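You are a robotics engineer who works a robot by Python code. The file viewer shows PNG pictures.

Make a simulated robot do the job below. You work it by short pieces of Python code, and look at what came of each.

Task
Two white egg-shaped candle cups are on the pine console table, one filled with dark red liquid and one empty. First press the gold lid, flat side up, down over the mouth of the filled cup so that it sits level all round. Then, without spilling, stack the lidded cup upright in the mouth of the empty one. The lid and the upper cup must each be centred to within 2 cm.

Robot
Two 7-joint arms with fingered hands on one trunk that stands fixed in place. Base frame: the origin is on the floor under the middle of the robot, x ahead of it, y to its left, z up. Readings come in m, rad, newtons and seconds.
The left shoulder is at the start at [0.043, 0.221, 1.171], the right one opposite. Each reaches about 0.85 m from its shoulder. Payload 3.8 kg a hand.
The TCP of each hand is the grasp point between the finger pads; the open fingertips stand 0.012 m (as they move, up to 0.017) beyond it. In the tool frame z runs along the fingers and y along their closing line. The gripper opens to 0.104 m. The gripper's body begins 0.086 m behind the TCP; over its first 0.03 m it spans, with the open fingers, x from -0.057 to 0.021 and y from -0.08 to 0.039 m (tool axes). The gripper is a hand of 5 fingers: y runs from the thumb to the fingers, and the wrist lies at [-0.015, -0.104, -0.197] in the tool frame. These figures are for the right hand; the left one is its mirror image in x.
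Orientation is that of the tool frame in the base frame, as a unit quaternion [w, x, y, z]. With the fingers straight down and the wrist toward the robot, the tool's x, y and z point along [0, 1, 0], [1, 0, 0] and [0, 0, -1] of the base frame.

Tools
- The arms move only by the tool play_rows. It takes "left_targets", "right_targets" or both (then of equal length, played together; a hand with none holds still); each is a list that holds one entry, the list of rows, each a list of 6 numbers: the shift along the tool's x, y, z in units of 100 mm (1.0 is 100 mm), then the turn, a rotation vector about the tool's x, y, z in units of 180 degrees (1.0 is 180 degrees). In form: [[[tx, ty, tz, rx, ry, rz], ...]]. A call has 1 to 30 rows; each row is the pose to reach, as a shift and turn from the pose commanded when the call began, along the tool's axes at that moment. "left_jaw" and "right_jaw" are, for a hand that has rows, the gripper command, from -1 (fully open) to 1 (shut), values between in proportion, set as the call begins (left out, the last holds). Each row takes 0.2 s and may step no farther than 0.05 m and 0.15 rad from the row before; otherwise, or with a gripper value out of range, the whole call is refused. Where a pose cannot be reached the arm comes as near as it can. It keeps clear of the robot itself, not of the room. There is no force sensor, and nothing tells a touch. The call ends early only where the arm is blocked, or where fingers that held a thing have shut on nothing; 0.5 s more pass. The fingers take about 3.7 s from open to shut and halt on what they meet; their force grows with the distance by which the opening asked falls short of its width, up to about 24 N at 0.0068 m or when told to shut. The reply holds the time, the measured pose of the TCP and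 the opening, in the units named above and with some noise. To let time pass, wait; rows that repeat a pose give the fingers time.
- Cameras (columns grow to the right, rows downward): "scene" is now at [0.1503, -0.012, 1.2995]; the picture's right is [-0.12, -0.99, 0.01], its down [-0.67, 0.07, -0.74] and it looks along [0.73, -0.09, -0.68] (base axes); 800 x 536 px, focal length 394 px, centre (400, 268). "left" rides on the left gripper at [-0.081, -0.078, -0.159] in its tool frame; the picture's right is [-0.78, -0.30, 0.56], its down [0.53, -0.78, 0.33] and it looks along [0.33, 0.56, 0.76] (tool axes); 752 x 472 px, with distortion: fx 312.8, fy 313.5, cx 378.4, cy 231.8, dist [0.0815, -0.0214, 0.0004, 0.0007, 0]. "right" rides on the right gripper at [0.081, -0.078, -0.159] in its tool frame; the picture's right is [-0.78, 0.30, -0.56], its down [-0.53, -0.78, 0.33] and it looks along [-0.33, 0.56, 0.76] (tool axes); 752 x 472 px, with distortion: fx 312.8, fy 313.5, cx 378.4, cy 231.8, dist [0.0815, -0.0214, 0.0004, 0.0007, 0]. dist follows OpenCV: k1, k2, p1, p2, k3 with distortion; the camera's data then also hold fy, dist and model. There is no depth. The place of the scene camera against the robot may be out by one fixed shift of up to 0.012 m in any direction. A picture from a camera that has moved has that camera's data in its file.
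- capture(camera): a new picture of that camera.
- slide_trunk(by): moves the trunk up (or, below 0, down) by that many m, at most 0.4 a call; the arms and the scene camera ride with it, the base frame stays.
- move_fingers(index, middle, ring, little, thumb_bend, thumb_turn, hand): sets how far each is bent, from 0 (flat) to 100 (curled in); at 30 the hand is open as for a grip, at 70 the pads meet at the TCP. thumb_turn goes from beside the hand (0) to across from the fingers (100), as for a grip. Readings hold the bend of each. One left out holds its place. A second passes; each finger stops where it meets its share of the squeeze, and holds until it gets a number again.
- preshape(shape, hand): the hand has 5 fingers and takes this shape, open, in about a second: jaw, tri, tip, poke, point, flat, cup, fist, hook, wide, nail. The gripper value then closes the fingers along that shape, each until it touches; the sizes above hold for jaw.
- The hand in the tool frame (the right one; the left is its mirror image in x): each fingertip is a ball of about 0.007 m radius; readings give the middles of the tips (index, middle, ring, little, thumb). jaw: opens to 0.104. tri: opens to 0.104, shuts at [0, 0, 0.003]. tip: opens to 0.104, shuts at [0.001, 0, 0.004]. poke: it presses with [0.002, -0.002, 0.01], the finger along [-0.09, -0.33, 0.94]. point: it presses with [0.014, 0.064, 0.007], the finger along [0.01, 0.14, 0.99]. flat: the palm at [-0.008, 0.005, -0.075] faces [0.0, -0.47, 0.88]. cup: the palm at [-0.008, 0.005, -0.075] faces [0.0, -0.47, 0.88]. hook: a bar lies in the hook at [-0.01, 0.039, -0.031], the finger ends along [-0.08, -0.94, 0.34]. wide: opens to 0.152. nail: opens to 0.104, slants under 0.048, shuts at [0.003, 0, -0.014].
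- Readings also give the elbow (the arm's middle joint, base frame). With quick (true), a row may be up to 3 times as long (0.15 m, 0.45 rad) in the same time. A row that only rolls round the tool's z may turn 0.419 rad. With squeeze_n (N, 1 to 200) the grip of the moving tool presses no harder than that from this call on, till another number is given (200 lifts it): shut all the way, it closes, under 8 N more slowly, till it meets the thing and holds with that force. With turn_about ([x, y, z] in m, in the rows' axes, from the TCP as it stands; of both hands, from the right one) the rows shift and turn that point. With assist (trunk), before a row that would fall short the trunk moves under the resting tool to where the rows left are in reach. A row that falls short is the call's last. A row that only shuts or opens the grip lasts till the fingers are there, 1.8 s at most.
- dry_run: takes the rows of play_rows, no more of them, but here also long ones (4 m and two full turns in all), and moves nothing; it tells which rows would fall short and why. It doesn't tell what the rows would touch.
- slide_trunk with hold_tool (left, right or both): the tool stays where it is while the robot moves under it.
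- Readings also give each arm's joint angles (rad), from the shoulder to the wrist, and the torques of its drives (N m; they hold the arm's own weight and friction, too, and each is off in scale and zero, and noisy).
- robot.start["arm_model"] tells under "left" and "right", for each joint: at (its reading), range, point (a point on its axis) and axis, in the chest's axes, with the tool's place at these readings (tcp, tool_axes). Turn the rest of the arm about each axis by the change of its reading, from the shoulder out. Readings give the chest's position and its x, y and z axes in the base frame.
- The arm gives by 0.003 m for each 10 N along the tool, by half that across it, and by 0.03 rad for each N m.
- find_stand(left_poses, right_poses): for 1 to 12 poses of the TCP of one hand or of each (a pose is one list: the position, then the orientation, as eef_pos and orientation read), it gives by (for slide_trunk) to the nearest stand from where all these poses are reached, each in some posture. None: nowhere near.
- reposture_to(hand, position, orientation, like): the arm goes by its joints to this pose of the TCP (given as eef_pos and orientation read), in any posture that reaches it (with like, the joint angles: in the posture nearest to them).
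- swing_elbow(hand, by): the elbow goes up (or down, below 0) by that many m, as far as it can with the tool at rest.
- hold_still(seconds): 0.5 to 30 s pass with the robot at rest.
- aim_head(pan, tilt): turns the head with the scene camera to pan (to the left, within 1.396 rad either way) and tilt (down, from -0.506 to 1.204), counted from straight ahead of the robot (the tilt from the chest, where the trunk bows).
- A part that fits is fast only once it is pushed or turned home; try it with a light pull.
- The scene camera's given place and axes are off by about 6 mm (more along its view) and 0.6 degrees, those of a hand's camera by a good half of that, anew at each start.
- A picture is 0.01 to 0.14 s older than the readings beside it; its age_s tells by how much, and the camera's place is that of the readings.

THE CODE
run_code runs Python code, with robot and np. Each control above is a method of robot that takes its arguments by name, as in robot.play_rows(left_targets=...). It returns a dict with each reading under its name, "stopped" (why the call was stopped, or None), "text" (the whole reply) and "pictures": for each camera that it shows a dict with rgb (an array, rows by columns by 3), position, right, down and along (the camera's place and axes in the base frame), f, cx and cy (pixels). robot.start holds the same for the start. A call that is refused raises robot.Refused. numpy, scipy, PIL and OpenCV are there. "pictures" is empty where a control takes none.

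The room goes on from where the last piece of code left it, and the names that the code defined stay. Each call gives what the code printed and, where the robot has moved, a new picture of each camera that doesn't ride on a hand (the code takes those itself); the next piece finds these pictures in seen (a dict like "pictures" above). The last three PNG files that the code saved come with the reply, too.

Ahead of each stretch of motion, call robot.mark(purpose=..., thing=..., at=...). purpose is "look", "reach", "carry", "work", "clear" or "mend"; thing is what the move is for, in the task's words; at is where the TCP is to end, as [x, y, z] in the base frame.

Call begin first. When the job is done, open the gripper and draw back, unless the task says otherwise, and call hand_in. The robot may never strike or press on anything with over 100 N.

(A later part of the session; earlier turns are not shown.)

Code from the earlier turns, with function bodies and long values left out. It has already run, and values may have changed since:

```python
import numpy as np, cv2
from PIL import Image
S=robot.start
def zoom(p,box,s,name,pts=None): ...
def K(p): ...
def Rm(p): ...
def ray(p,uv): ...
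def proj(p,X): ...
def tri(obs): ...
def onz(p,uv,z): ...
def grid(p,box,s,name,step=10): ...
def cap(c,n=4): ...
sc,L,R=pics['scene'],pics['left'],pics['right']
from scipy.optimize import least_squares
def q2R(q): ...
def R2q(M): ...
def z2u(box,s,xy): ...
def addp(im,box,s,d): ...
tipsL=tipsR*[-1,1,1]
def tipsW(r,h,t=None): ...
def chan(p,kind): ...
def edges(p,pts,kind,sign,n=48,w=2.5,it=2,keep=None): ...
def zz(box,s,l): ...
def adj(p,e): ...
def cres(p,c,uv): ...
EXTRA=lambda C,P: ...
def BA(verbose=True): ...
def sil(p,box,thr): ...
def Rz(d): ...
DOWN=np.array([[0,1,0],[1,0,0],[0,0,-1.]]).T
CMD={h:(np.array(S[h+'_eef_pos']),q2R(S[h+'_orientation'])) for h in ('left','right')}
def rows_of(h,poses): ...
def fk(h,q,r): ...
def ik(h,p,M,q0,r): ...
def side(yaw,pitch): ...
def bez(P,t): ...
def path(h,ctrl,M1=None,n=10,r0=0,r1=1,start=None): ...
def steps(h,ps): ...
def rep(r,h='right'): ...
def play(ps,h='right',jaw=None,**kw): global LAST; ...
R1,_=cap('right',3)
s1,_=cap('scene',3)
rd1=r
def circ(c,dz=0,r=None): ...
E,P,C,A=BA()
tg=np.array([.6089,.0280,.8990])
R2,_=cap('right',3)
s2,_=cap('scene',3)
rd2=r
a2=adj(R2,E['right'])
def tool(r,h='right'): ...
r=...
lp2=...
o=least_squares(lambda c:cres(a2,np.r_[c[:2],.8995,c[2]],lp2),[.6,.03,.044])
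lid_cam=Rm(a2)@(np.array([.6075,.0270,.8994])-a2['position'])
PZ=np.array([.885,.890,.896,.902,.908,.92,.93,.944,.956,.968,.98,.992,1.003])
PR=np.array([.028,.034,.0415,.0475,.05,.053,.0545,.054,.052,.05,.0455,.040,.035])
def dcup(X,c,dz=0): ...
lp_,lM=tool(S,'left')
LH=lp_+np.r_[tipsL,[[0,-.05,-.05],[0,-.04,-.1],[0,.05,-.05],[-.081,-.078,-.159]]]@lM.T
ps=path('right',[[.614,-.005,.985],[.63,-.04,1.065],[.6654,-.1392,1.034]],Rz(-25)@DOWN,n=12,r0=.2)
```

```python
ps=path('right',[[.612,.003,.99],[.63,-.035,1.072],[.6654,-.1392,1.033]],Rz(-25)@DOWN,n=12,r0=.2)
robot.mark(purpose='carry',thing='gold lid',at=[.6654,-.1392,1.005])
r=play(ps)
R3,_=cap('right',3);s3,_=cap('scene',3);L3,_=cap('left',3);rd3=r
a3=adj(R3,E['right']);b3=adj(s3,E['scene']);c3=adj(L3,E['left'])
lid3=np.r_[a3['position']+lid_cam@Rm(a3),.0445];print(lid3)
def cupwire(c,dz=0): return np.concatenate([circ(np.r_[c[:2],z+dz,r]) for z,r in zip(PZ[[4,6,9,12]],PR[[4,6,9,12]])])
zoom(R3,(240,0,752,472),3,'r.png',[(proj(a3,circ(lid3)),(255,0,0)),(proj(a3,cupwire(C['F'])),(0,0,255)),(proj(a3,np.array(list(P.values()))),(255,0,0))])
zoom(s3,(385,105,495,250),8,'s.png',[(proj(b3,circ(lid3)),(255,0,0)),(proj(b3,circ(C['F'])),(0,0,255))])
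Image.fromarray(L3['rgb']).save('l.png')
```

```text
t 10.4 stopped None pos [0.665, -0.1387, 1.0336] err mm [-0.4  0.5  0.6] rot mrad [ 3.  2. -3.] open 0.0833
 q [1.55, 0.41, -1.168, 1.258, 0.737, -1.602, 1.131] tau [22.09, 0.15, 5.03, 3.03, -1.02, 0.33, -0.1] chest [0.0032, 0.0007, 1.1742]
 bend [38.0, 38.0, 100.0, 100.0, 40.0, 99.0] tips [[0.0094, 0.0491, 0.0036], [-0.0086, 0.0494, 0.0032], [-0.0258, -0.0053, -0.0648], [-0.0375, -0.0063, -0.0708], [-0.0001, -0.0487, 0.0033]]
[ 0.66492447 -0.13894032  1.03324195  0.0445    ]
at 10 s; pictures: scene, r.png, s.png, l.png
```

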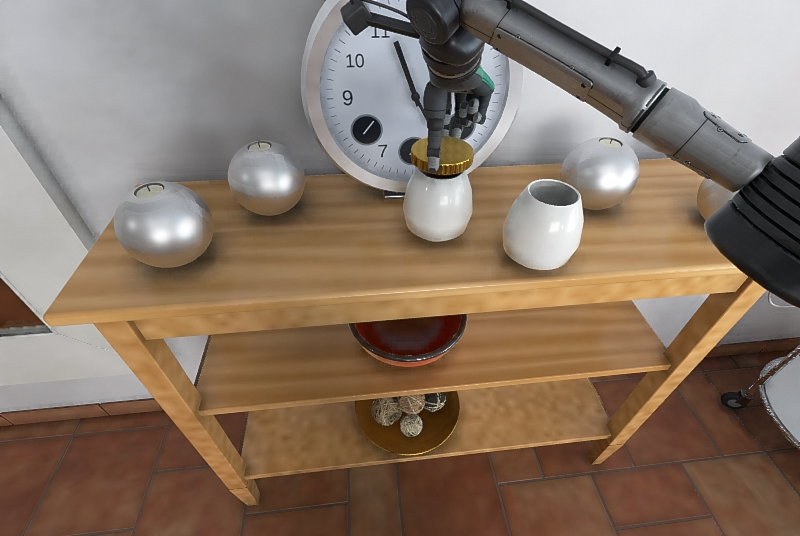

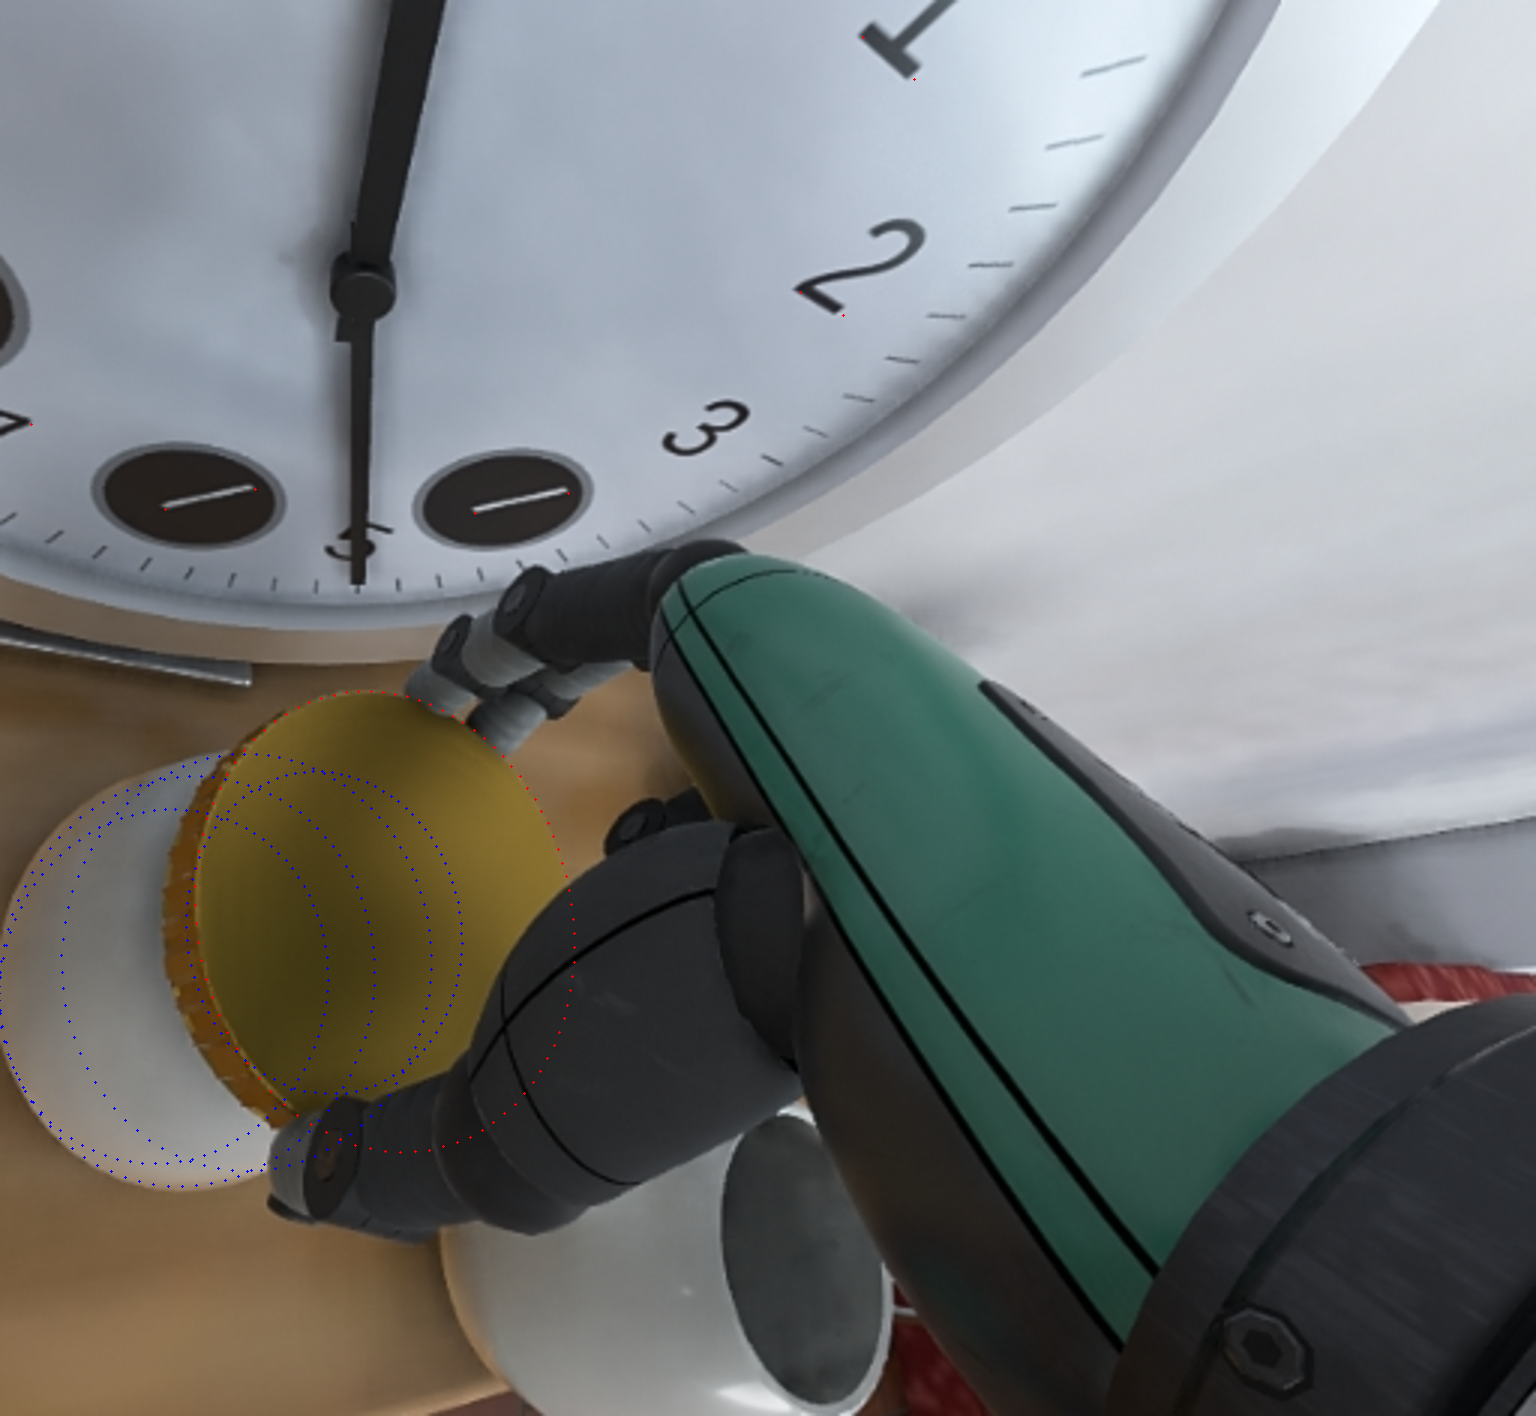

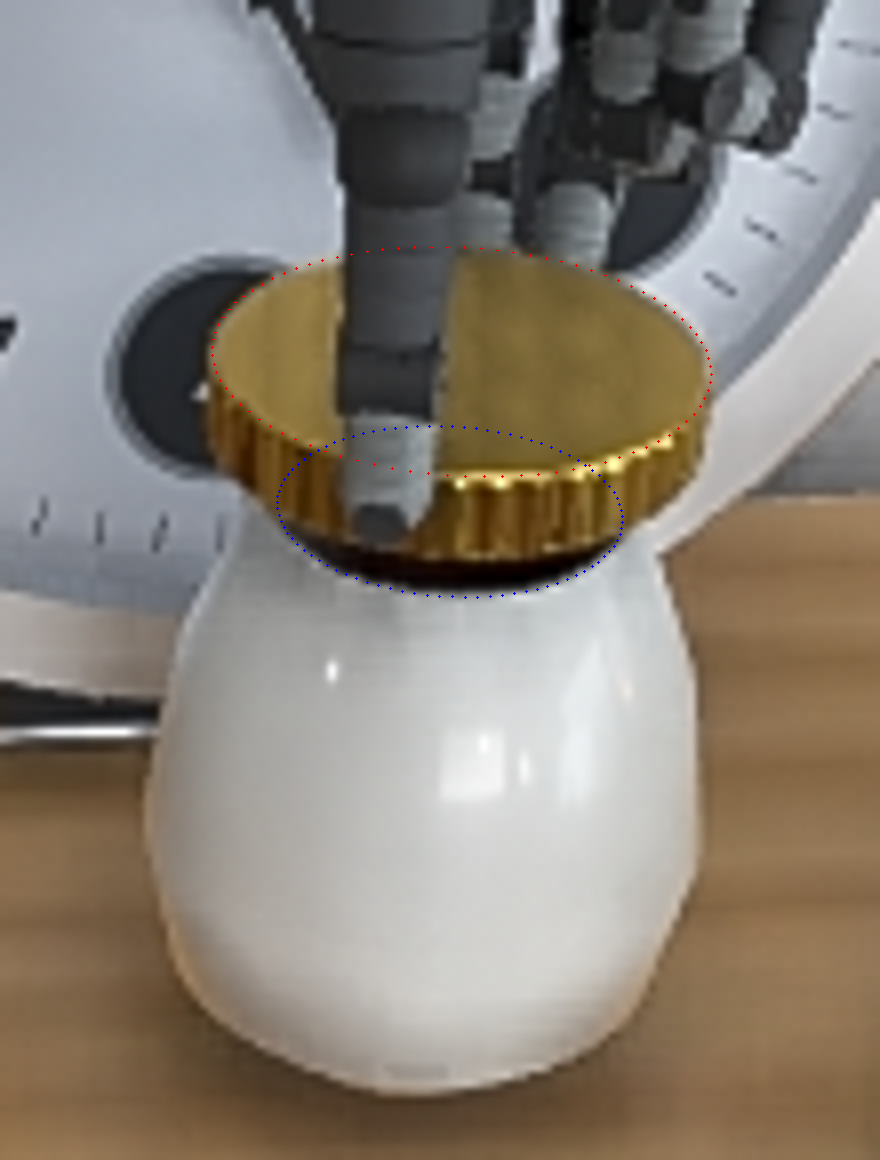

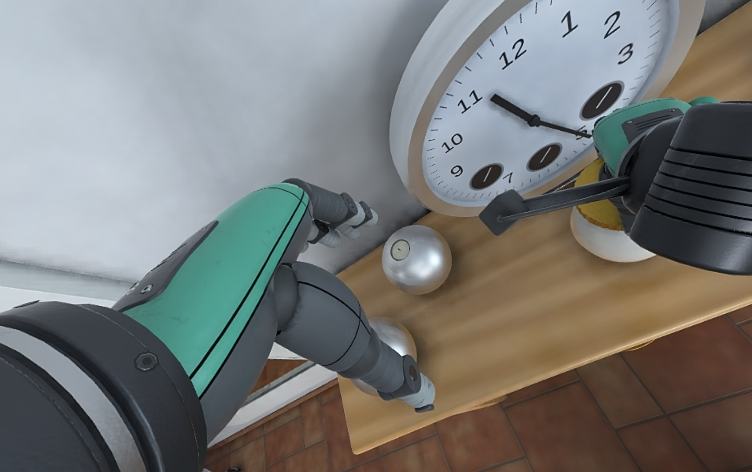

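```python
def Jv(r,h='right'):
    q=np.array(r[h+'_joint angles']);p=fk(h,q,r)[0];return np.array([(fk(h,q+np.eye(7)[i]*1e-4,r)[0]-p)/1e-4 for i in range(7)])
def force(r,r0):
    d=np.array(r['right_joint torques'])-r0['right_joint torques'];w=1/np.array([.6,.6,.3,.3,.1,.1,.1])
    return -np.linalg.lstsq(Jv(r)*w[:,None],d*w,rcond=None)[0]
def look(r,box=(385,115,495,250)):
    global Rk,sk,ak,bk,lidk
    Rk,_=cap('right',3);sk,_=cap('scene',3);ak=adj(Rk,E['right']);bk=adj(sk,E['scene'])
    lidk=np.r_[ak['position']+lid_cam@Rm(ak),.0445];print('lid by hand',lidk.round(4))
    zoom(Rk,(225,185,475,445),4,'r.png',[(proj(ak,circ(lidk)),(255,0,0)),(proj(ak,cupwire(C['F'])),(0,0,255))])
    zoom(sk,box,8,'s.png',[(proj(bk,circ(lidk)),(255,0,0)),(proj(bk,circ(lidk,-.0155)),(255,0,0))])
    return Rk,sk
robot.mark(purpose='work',thing='gold lid',at=[.6657,-.1398,1.0])
M=CMD['right'][1]
ps=[(np.array([.6657,-.1398,z]),M) for z in (1.028,1.021,1.015,1.011,1.008,1.005,1.003,1.001,0.9995)]
r=play(ps);rd4=r;print('F',force(r,rd3).round(1));R4,s4=look(r)
```

```text
t 12.5 stopped None pos [0.6661, -0.1384, 1.0029] err mm [0.4 1.4 3.4] rot mrad [ 4.  0. -1.] open 0.0827
 q [1.497, 0.421, -1.178, 1.274, 0.705, -1.56, 1.154] tau [17.51, 0.01, 3.85, 2.31, -0.21, 0.04, -0.01] chest [0.0031, 0.0002, 1.1747]
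 bend [38.0, 38.0, 100.0, 100.0, 40.0, 98.0] tips [[0.0094, 0.0484, 0.0043], [-0.0086, 0.0494, 0.0032], [-0.0252, -0.0041, -0.0665], [-0.0369, -0.005, -0.0701], [-0.0001, -0.0487, 0.0033]]
F [ 0.6 -0.8  5.8]
lid by hand [ 0.6646 -0.1392  1.0049  0.0445]
at 13 s; pictures: scene, r.png, s.png
```

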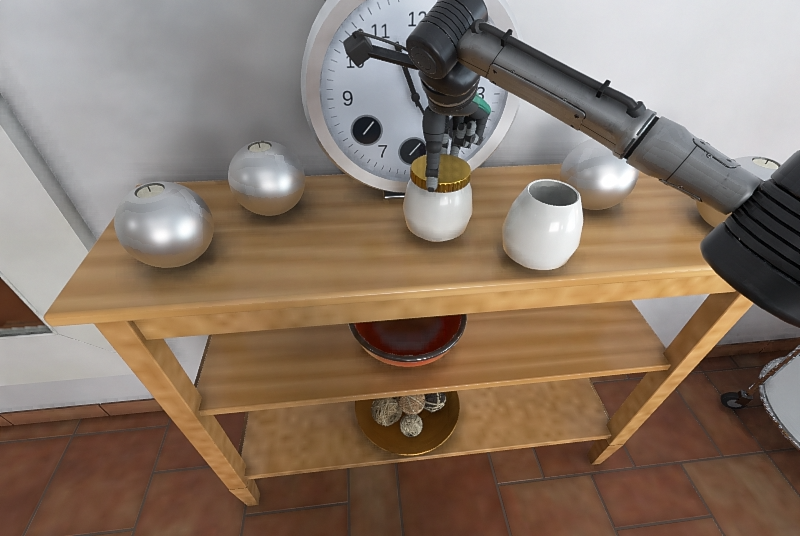

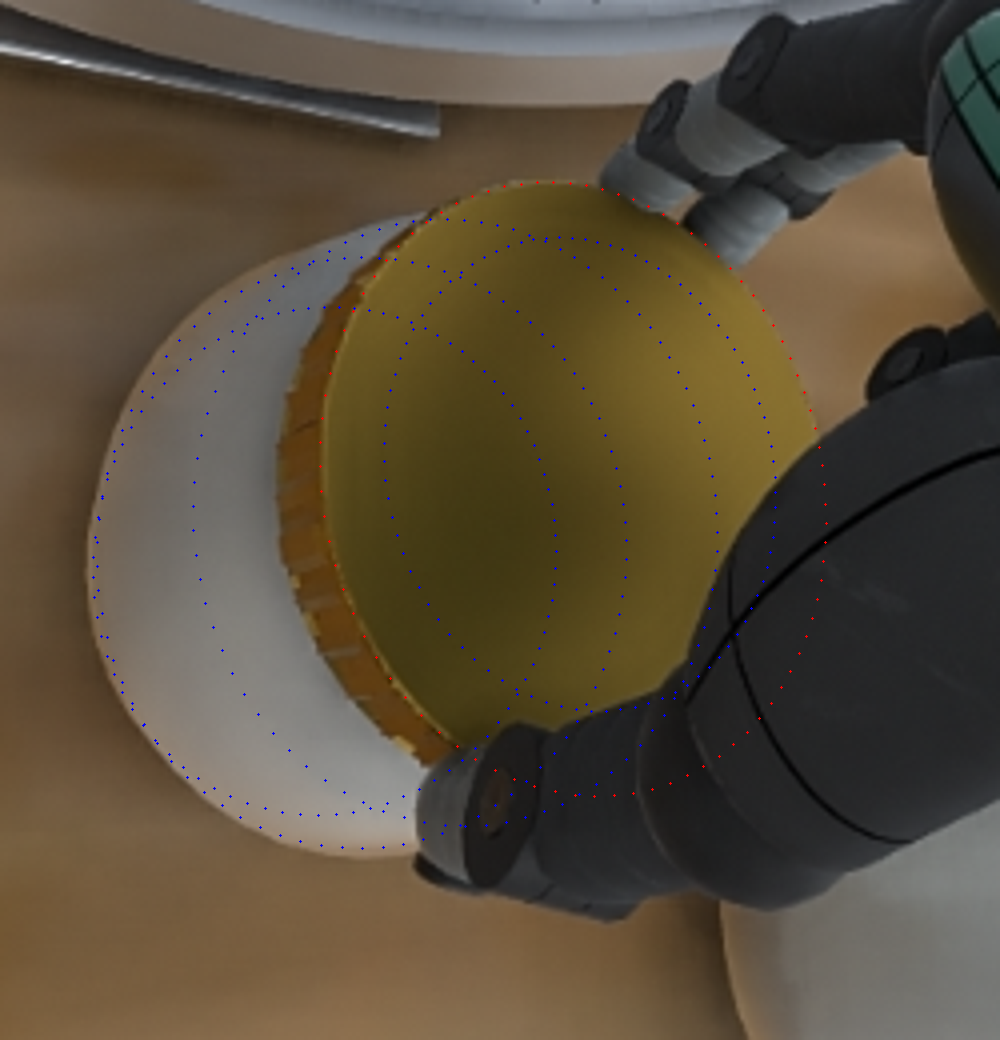

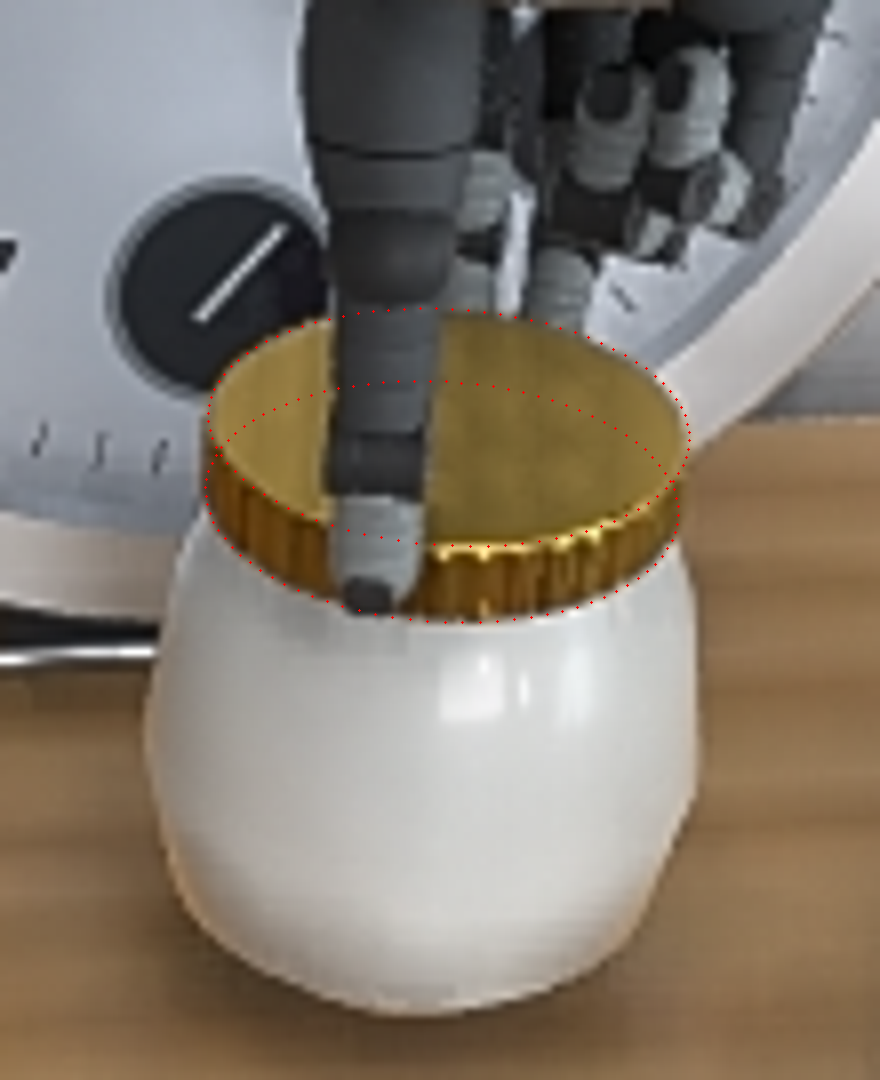

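```python
ps=[(np.array([.6659,-.1400,z]),M) for z in (.9975,.9955,.9935)]
r=play(ps);rd5=r;print('F',force(r,rd3).round(1));R5,s5=look(r)
```

```text
t 13.3 stopped None pos [0.6654, -0.1373, 1.0032] err mm [-0.5  2.7  9.7] rot mrad [ 7. -7. -3.] open 0.0823
 q [1.492, 0.421, -1.178, 1.276, 0.7, -1.555, 1.157] tau [10.8, 0.54, 1.72, 1.14, 1.06, -0.29, -0.09] chest [0.0009, 0.001, 1.1749]
 bend [38.0, 38.0, 100.0, 100.0, 40.0, 98.0] tips [[0.0094, 0.0484, 0.0043], [-0.0086, 0.0494, 0.0032], [-0.0252, -0.0041, -0.0665], [-0.0369, -0.005, -0.0701], [-0.0001, -0.0487, 0.0033]]
F [ 1.  -2.1 15.1]
lid by hand [ 0.6641 -0.1383  1.0025  0.0445]
at 13 s; pictures: scene, r.png, s.png
```

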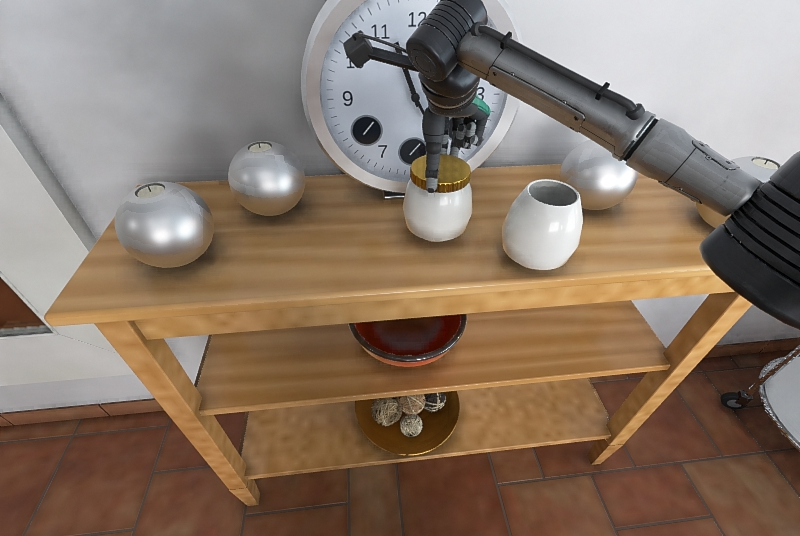

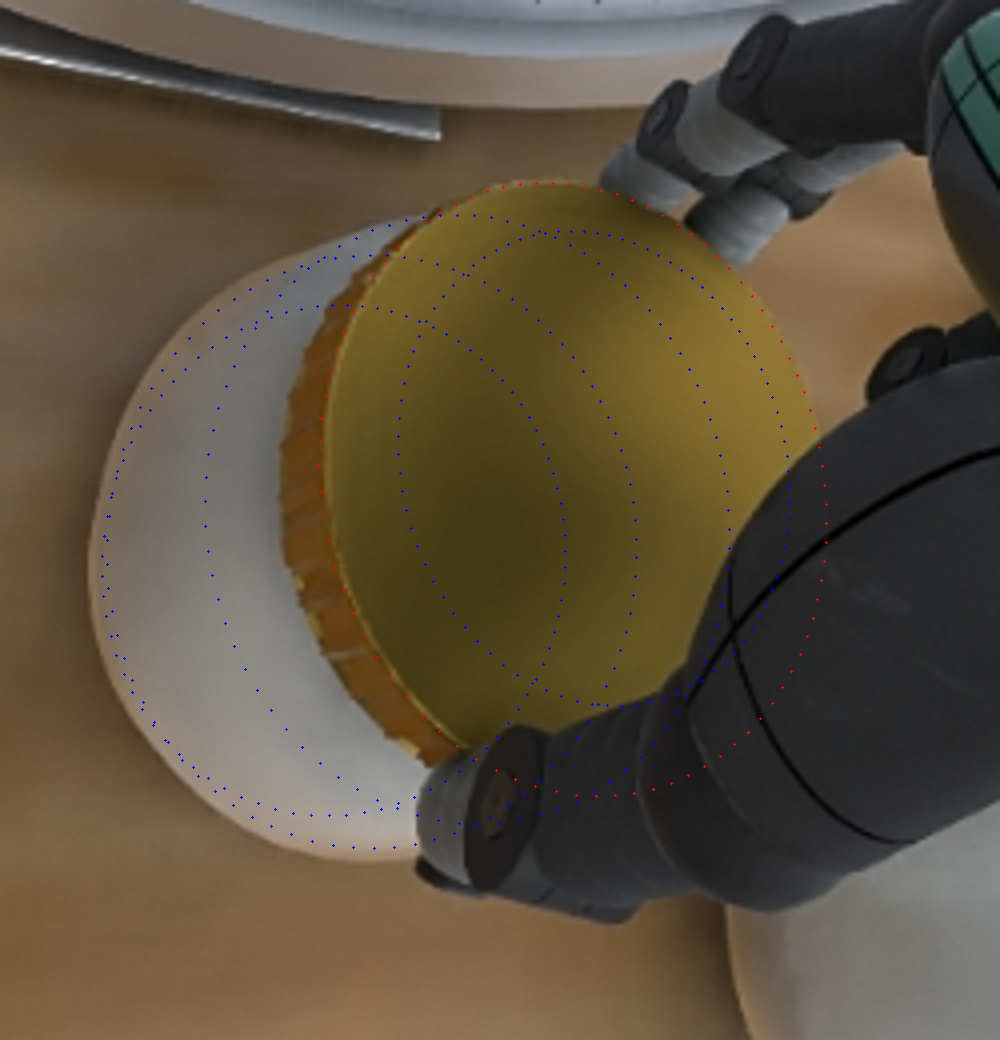

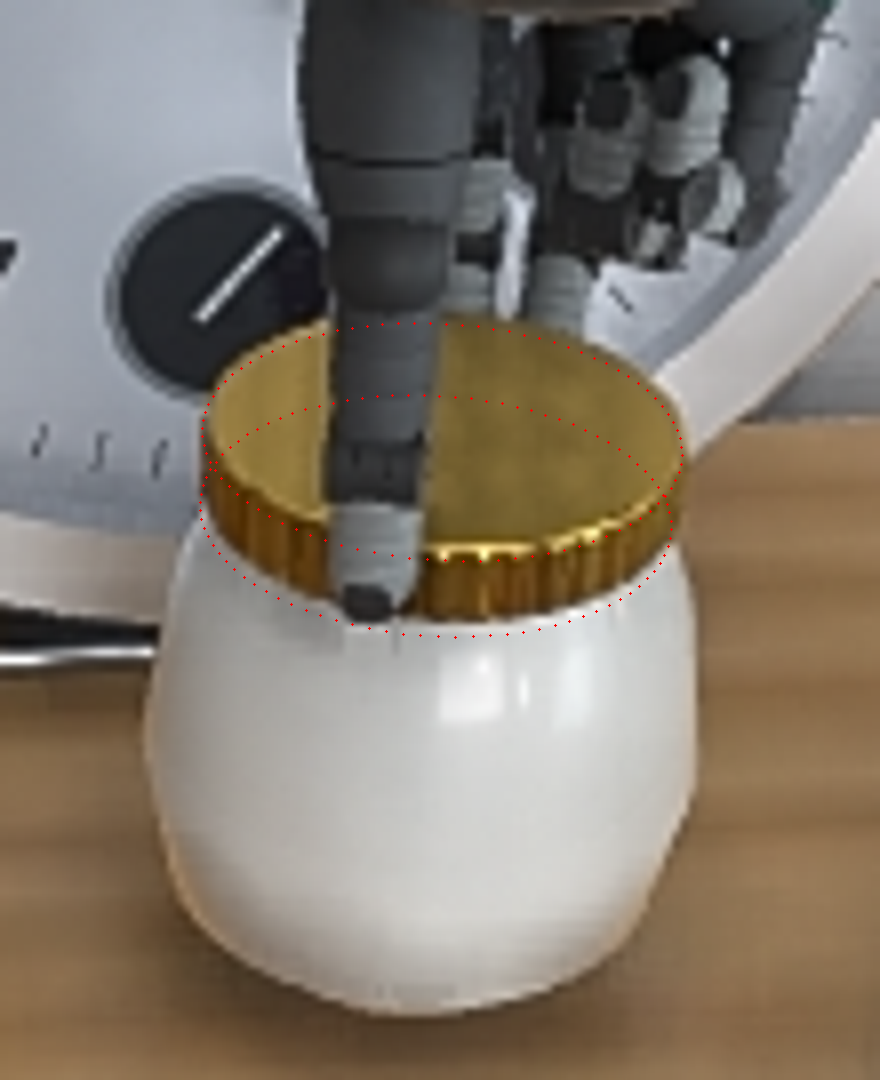

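```python
ps=[(np.array([.6659,-.1400,z]),M) for z in (.9915,.990,.990,.996,1.002,1.005,1.007,1.008)]
r=play(ps);rd6=r;print('F',force(r,rd3).round(1));R6,s6=look(r)
def shift(a,b,box):
    g=lambda p:cv2.cvtColor(p['rgb'],cv2.COLOR_RGB2GRAY).astype(np.float32)
    W=np.array([[1,0,box[0]],[0,1,box[1]]],np.float32)
    _,W=cv2.findTransformECC(g(a)[box[1]:box[3],box[0]:box[2]].copy(),g(b),W,cv2.MOTION_TRANSLATION,(3,200,1e-6),None,3)
    return (W[:,2]-box[:2]).round(2)
for n,b in dict(lid=(442,176,468,196),cup=(405,222,470,246),empty=(500,240,585,275),dial=(348,110,390,160)).items(): print(n,shift(s4,s5,b),shift(s4,s6,b))
for n,b in dict(lid=(288,270,315,340),cup=(238,255,280,380),stand=(250,190,345,225)).items(): print('hand',n,shift(R4,R5,b),shift(R4,R6,b))
```

```text
t 15.2 stopped None pos [0.6672, -0.1398, 1.0078] err mm [ 1.3  0.2 -0.2] rot mrad [ 4.  0. -3.] open 0.0824
 q [1.511, 0.422, -1.19, 1.269, 0.723, -1.56, 1.154] tau [22.08, -0.01, 5.22, 3.11, -0.88, 0.3, -0.06] chest [0.0036, 0.0007, 1.1765]
 bend [38.0, 38.0, 100.0, 100.0, 40.0, 99.0] tips [[0.0094, 0.0484, 0.0043], [-0.0086, 0.0494, 0.0032], [-0.0252, -0.0041, -0.0665], [-0.0369, -0.005, -0.0701], [-0.0001, -0.0487, 0.0033]]
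F [ 0.6 -0.3 -0.2]
lid by hand [ 0.6645 -0.1392  1.0094  0.0445]
lid [-0.25  0.12] [ 1.34 -1.52]
cup [-0.04  0.01] [-0.03  1.14]
empty [-0.27 -0.04] [-0.19  1.17]
dial [-0.02  0.21] [0.05 1.28]
hand lid [0.6  0.02] [0.35 0.61]
hand cup [0.44 0.76] [-3.17  1.59]
hand stand [0.26 0.74] [-3.28  1.72]
at 15 s; pictures: scene, r.png, s.png
```

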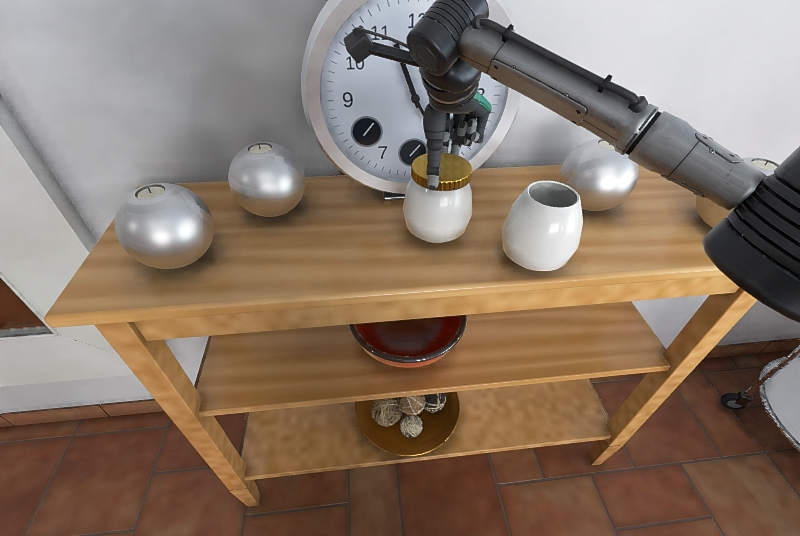

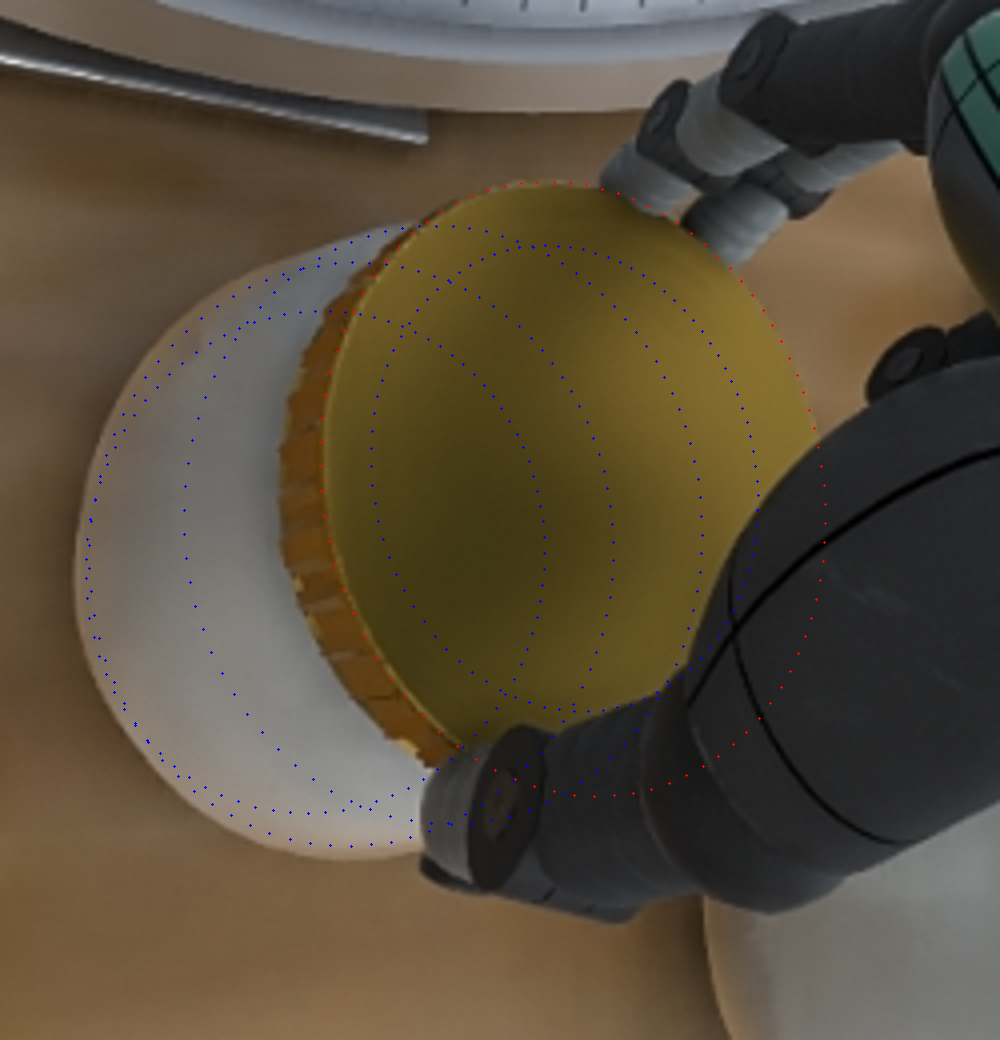

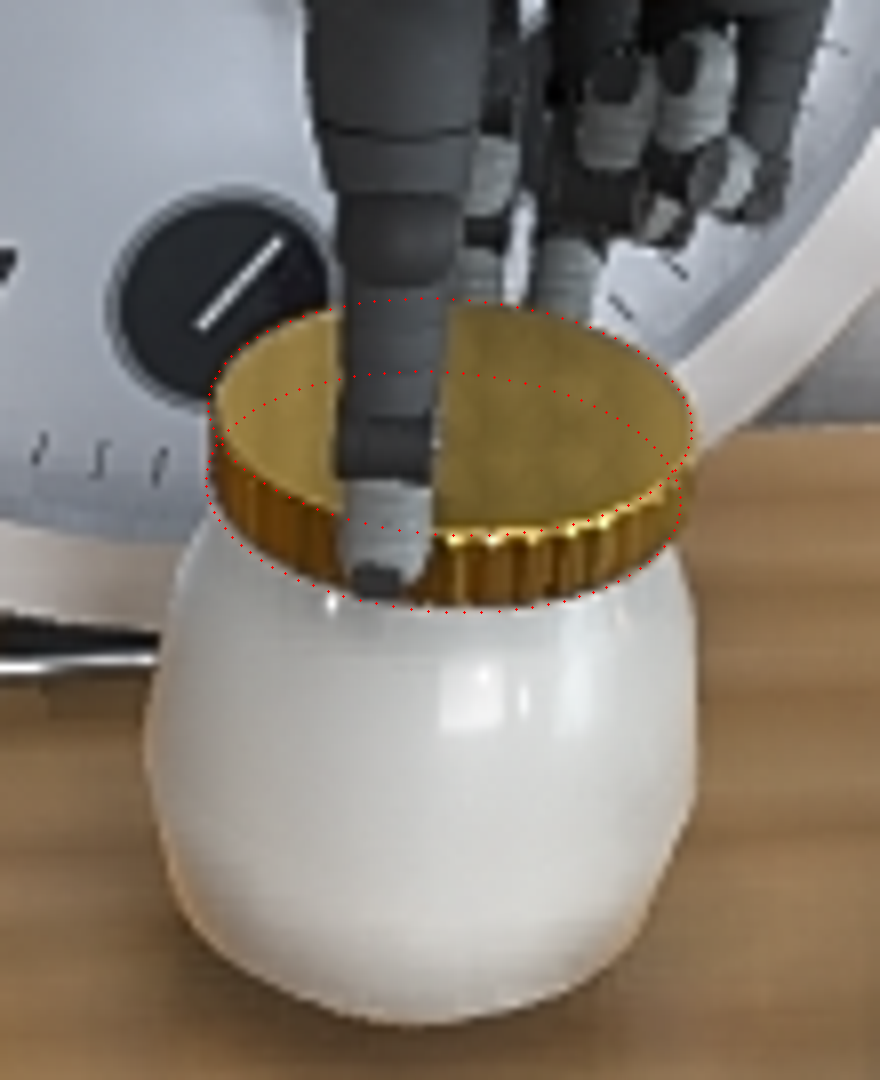

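```python
def relocate(s,ref=sc):
    # scene camera pose from static patches
    boxes={'dial':((348,110,390,160),[.786,-.04,1.0]),'empty':((520,176,590,215),[.584,-.28,1.003]),'ball':((228,135,300,170),[.77,.138,.99]),'ball2':((120,178,200,210),[.65,.27,.99]),'cup':((405,222,470,246),[.63,-.135,.90])}
    X=[];U=[]
    for n,(b,x) in boxes.items():
        X.append(x);U.append(proj(A['s0'],np.array(x))[0]+shift(ref,s,b))
    X=np.array(X);U=np.array(U)
    o=least_squares(lambda e:np.r_[((proj(adj(s,E['scene']+e),X)-U)/.1).ravel(),e/[.001,.001,.001,.002,.002,.002]],np.zeros(6))
    print('reloc',o.fun[:10].round(1));return adj(s,E['scene']+o.x)
ims=[]
for s in (s4,s5,s6):
    b=relocate(s);c=np.r_[C['F'][:2],1.005,.0445]
    ims.append(zoom(s,(400,148,480,205),12,None,[(proj(b,circ(c)),(255,0,0)),(proj(b,circ(c,-.0155)),(255,0,0))]))
for i,a in enumerate(ims): Image.fromarray(a).save(f'z{i}.png')
```

```text
reloc [-0.9  0.8 -0.1 -0.   0.8 -1.5 -0.2  0.6  0.4  0. ]
reloc [-1.2  0.8  0.3  0.1  0.8 -0.9 -0.1  0.2  0.2 -0.2]
reloc [-0.9  0.7  0.1 -0.  -0.1 -0.9  0.3  0.1  0.5  0.1]
at 15 s; pictures: z0.png, z1.png, z2.png
```

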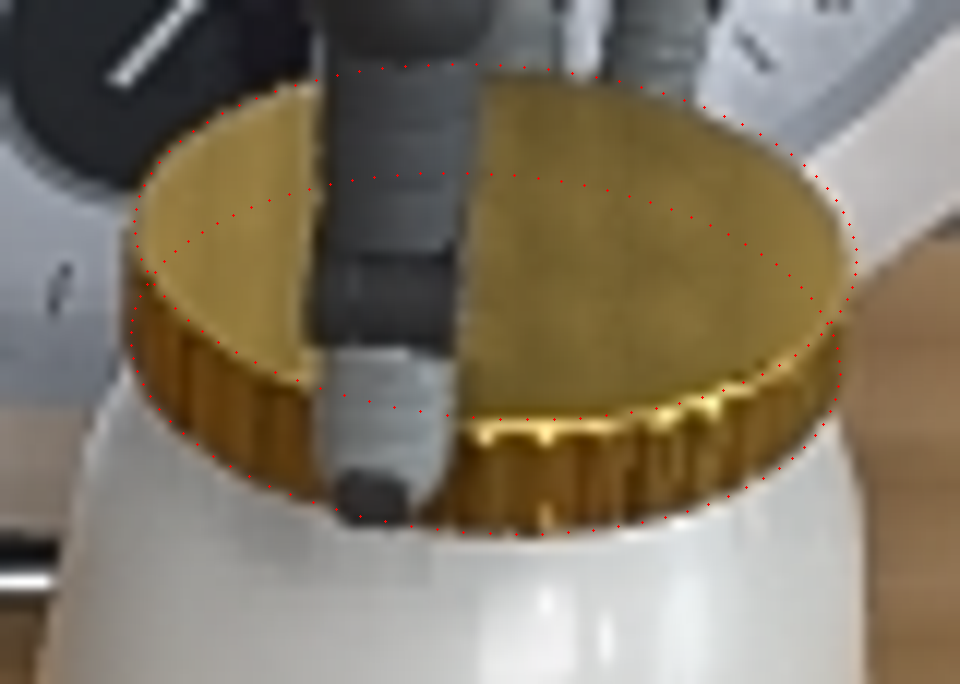

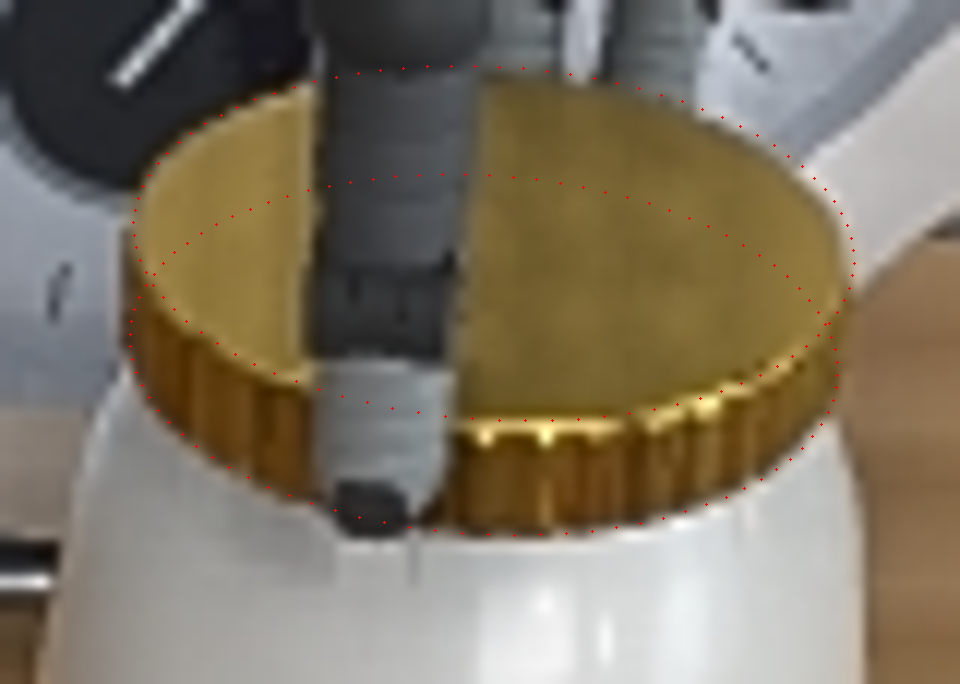

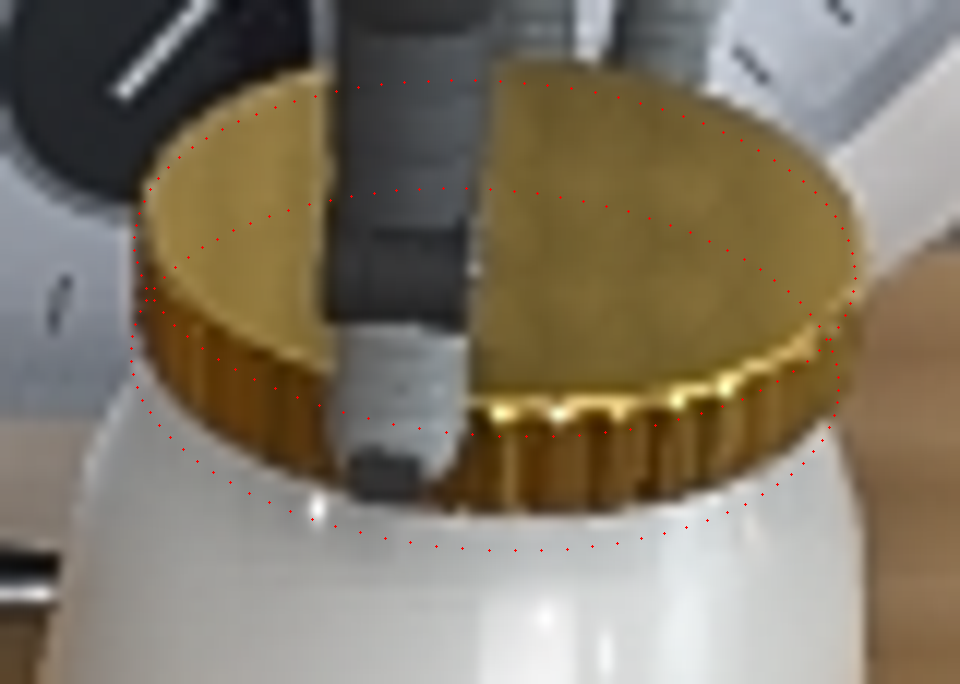

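```python
robot.mark(purpose='work',thing='gold lid',at=[.6659,-.1398,1.003])
ps=[(np.array([.6659,-.1399,z]),M) for z in (1.014,1.023,1.027,1.023,1.015,1.009,1.005,1.001,.997,.993,.990,.988,.987)]
r=play(ps,jaw=1,squeeze_n=200);rd7=r;print('F',force(r,rd6).round(1));R7,s7=look(r)
def cmp(sa,sb,Ra,Rb):
    for n,b in dict(lid=(442,176,468,196),cup=(405,222,470,246),empty=(500,240,585,275),dial=(348,110,390,160)).items(): print(n,shift(sa,sb,b),end='; ')
    print()
    for n,b in dict(lid=(288,270,315,340),cup=(238,255,280,380),stand=(250,190,345,225)).items(): print('hand',n,shift(Ra,Rb,b),end='; ')
    print()
cmp(s4,s7,R4,R7)
```

```text
t 17.9 stopped None pos [0.6662, -0.1389, 1.0019] err mm [ 0.3  1.  14.9] rot mrad [  7. -15.  -1.] open 0.0825
 q [1.485, 0.424, -1.18, 1.276, 0.696, -1.545, 1.161] tau [5.48, 0.63, -0.06, 0.02, 1.95, -1.13, -0.19] chest [0.001, 0.0009, 1.1776]
 bend [38.0, 38.0, 100.0, 100.0, 42.0, 98.0] tips [[0.0086, 0.0493, 0.0044], [-0.0083, 0.0487, 0.0049], [-0.0252, -0.0041, -0.0665], [-0.0369, -0.005, -0.0701], [-0.0001, -0.0487, 0.0033]]
F [ 2.9 -1.2 21.9]
lid by hand [ 0.6646 -0.1393  1.002   0.0445]
lid [-0.57  1.61]; cup [-0.2   1.33]; empty [-0.86  1.09]; dial [0.27 2.06]; 
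hand lid [ 0.85 -1.19]; hand cup [0.62 1.34]; hand stand [0.08 1.31];
at 18 s; pictures: scene, r.png, s.png
```

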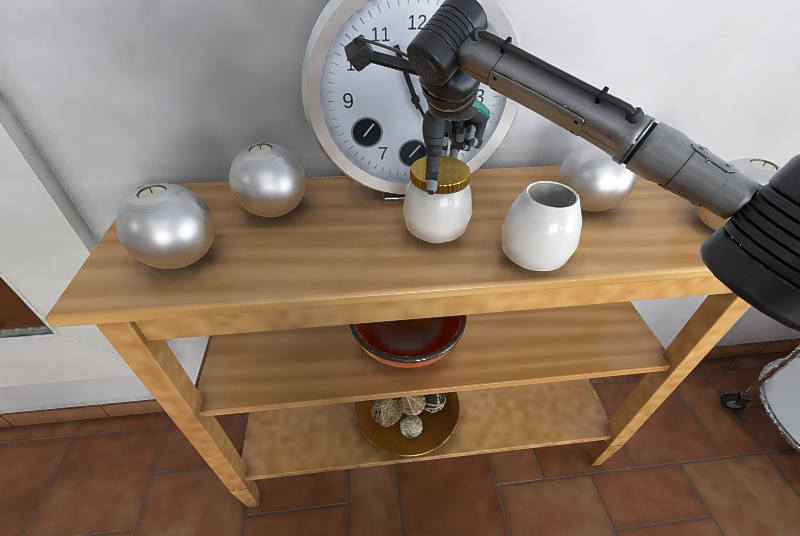

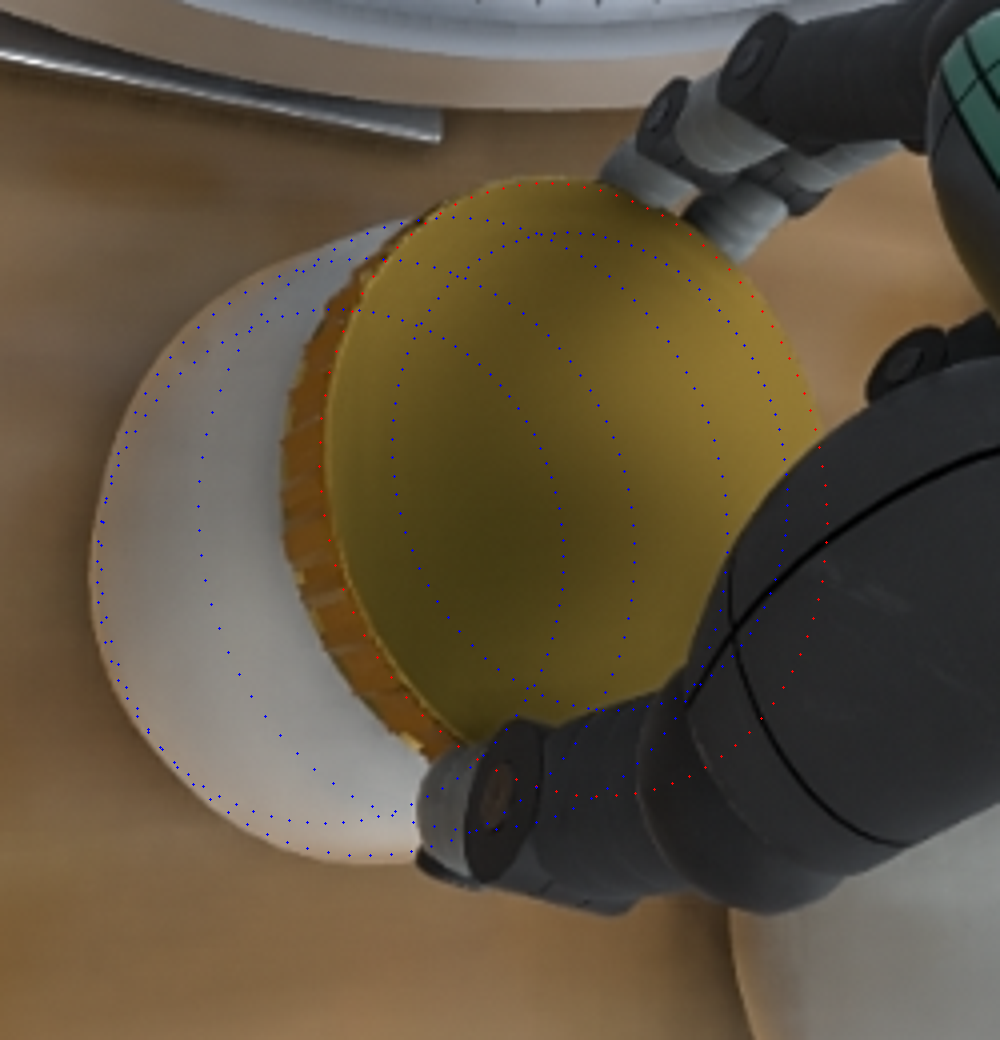

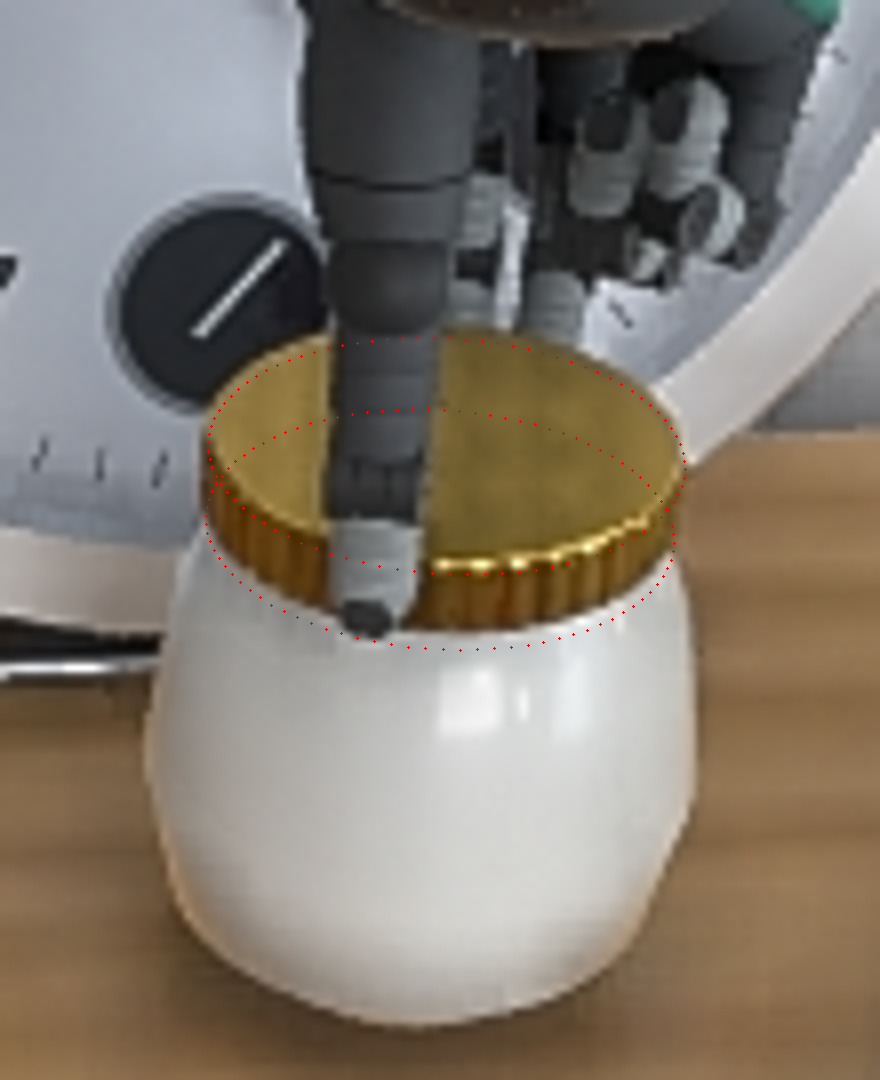

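```python
ps=[(np.array([x,y,z]),M) for x,y,z in ((.6658,-.1397,.991),(.6656,-.1394,.996),(.6654,-.1391,1.000),(.6653,-.1389,1.0025),(.6652,-.1388,1.0037))]
r=play(ps);rd8=r;print('F',force(r,rd6).round(1));R8,s8=look(r)
cmp(s4,s8,R4,R8);cmp(s7,s8,R7,R8)
```

```text
t 19.2 stopped None pos [0.6651, -0.1379, 1.0043] err mm [-0.1  0.9  0.6] rot mrad [ 4.  0. -1.] open 0.0827
 q [1.494, 0.417, -1.176, 1.272, 0.703, -1.564, 1.152] tau [22.47, 0.2, 5.44, 3.67, -0.8, 0.2, -0.06] chest [0.003, -0.0005, 1.1752]
 bend [38.0, 38.0, 100.0, 100.0, 42.0, 98.0] tips [[0.0086, 0.0493, 0.0044], [-0.0083, 0.0487, 0.0049], [-0.0252, -0.0041, -0.0665], [-0.0369, -0.005, -0.0701], [-0.0001, -0.0487, 0.0033]]
F [ 1.3 -0.2 -1.2]
lid by hand [ 0.6644 -0.1388  1.0037  0.0445]
lid [-0.3   1.21]; cup [-0.04  1.11]; empty [-0.19  1.1 ]; dial [0.1  1.26]; 
hand lid [ 0.02 -0.38]; hand cup [ 0.26 -0.23]; hand stand [ 0.5  -0.16]; 
lid [ 0.19 -0.46]; cup [ 0.23 -0.24]; empty [0.67 0.03]; dial [-0.17 -0.82]; 
hand lid [-0.85  0.87]; hand cup [-0.37 -1.62]; hand stand [-0.03 -1.5 ];
at 19 s; pictures: scene, r.png, s.png
```

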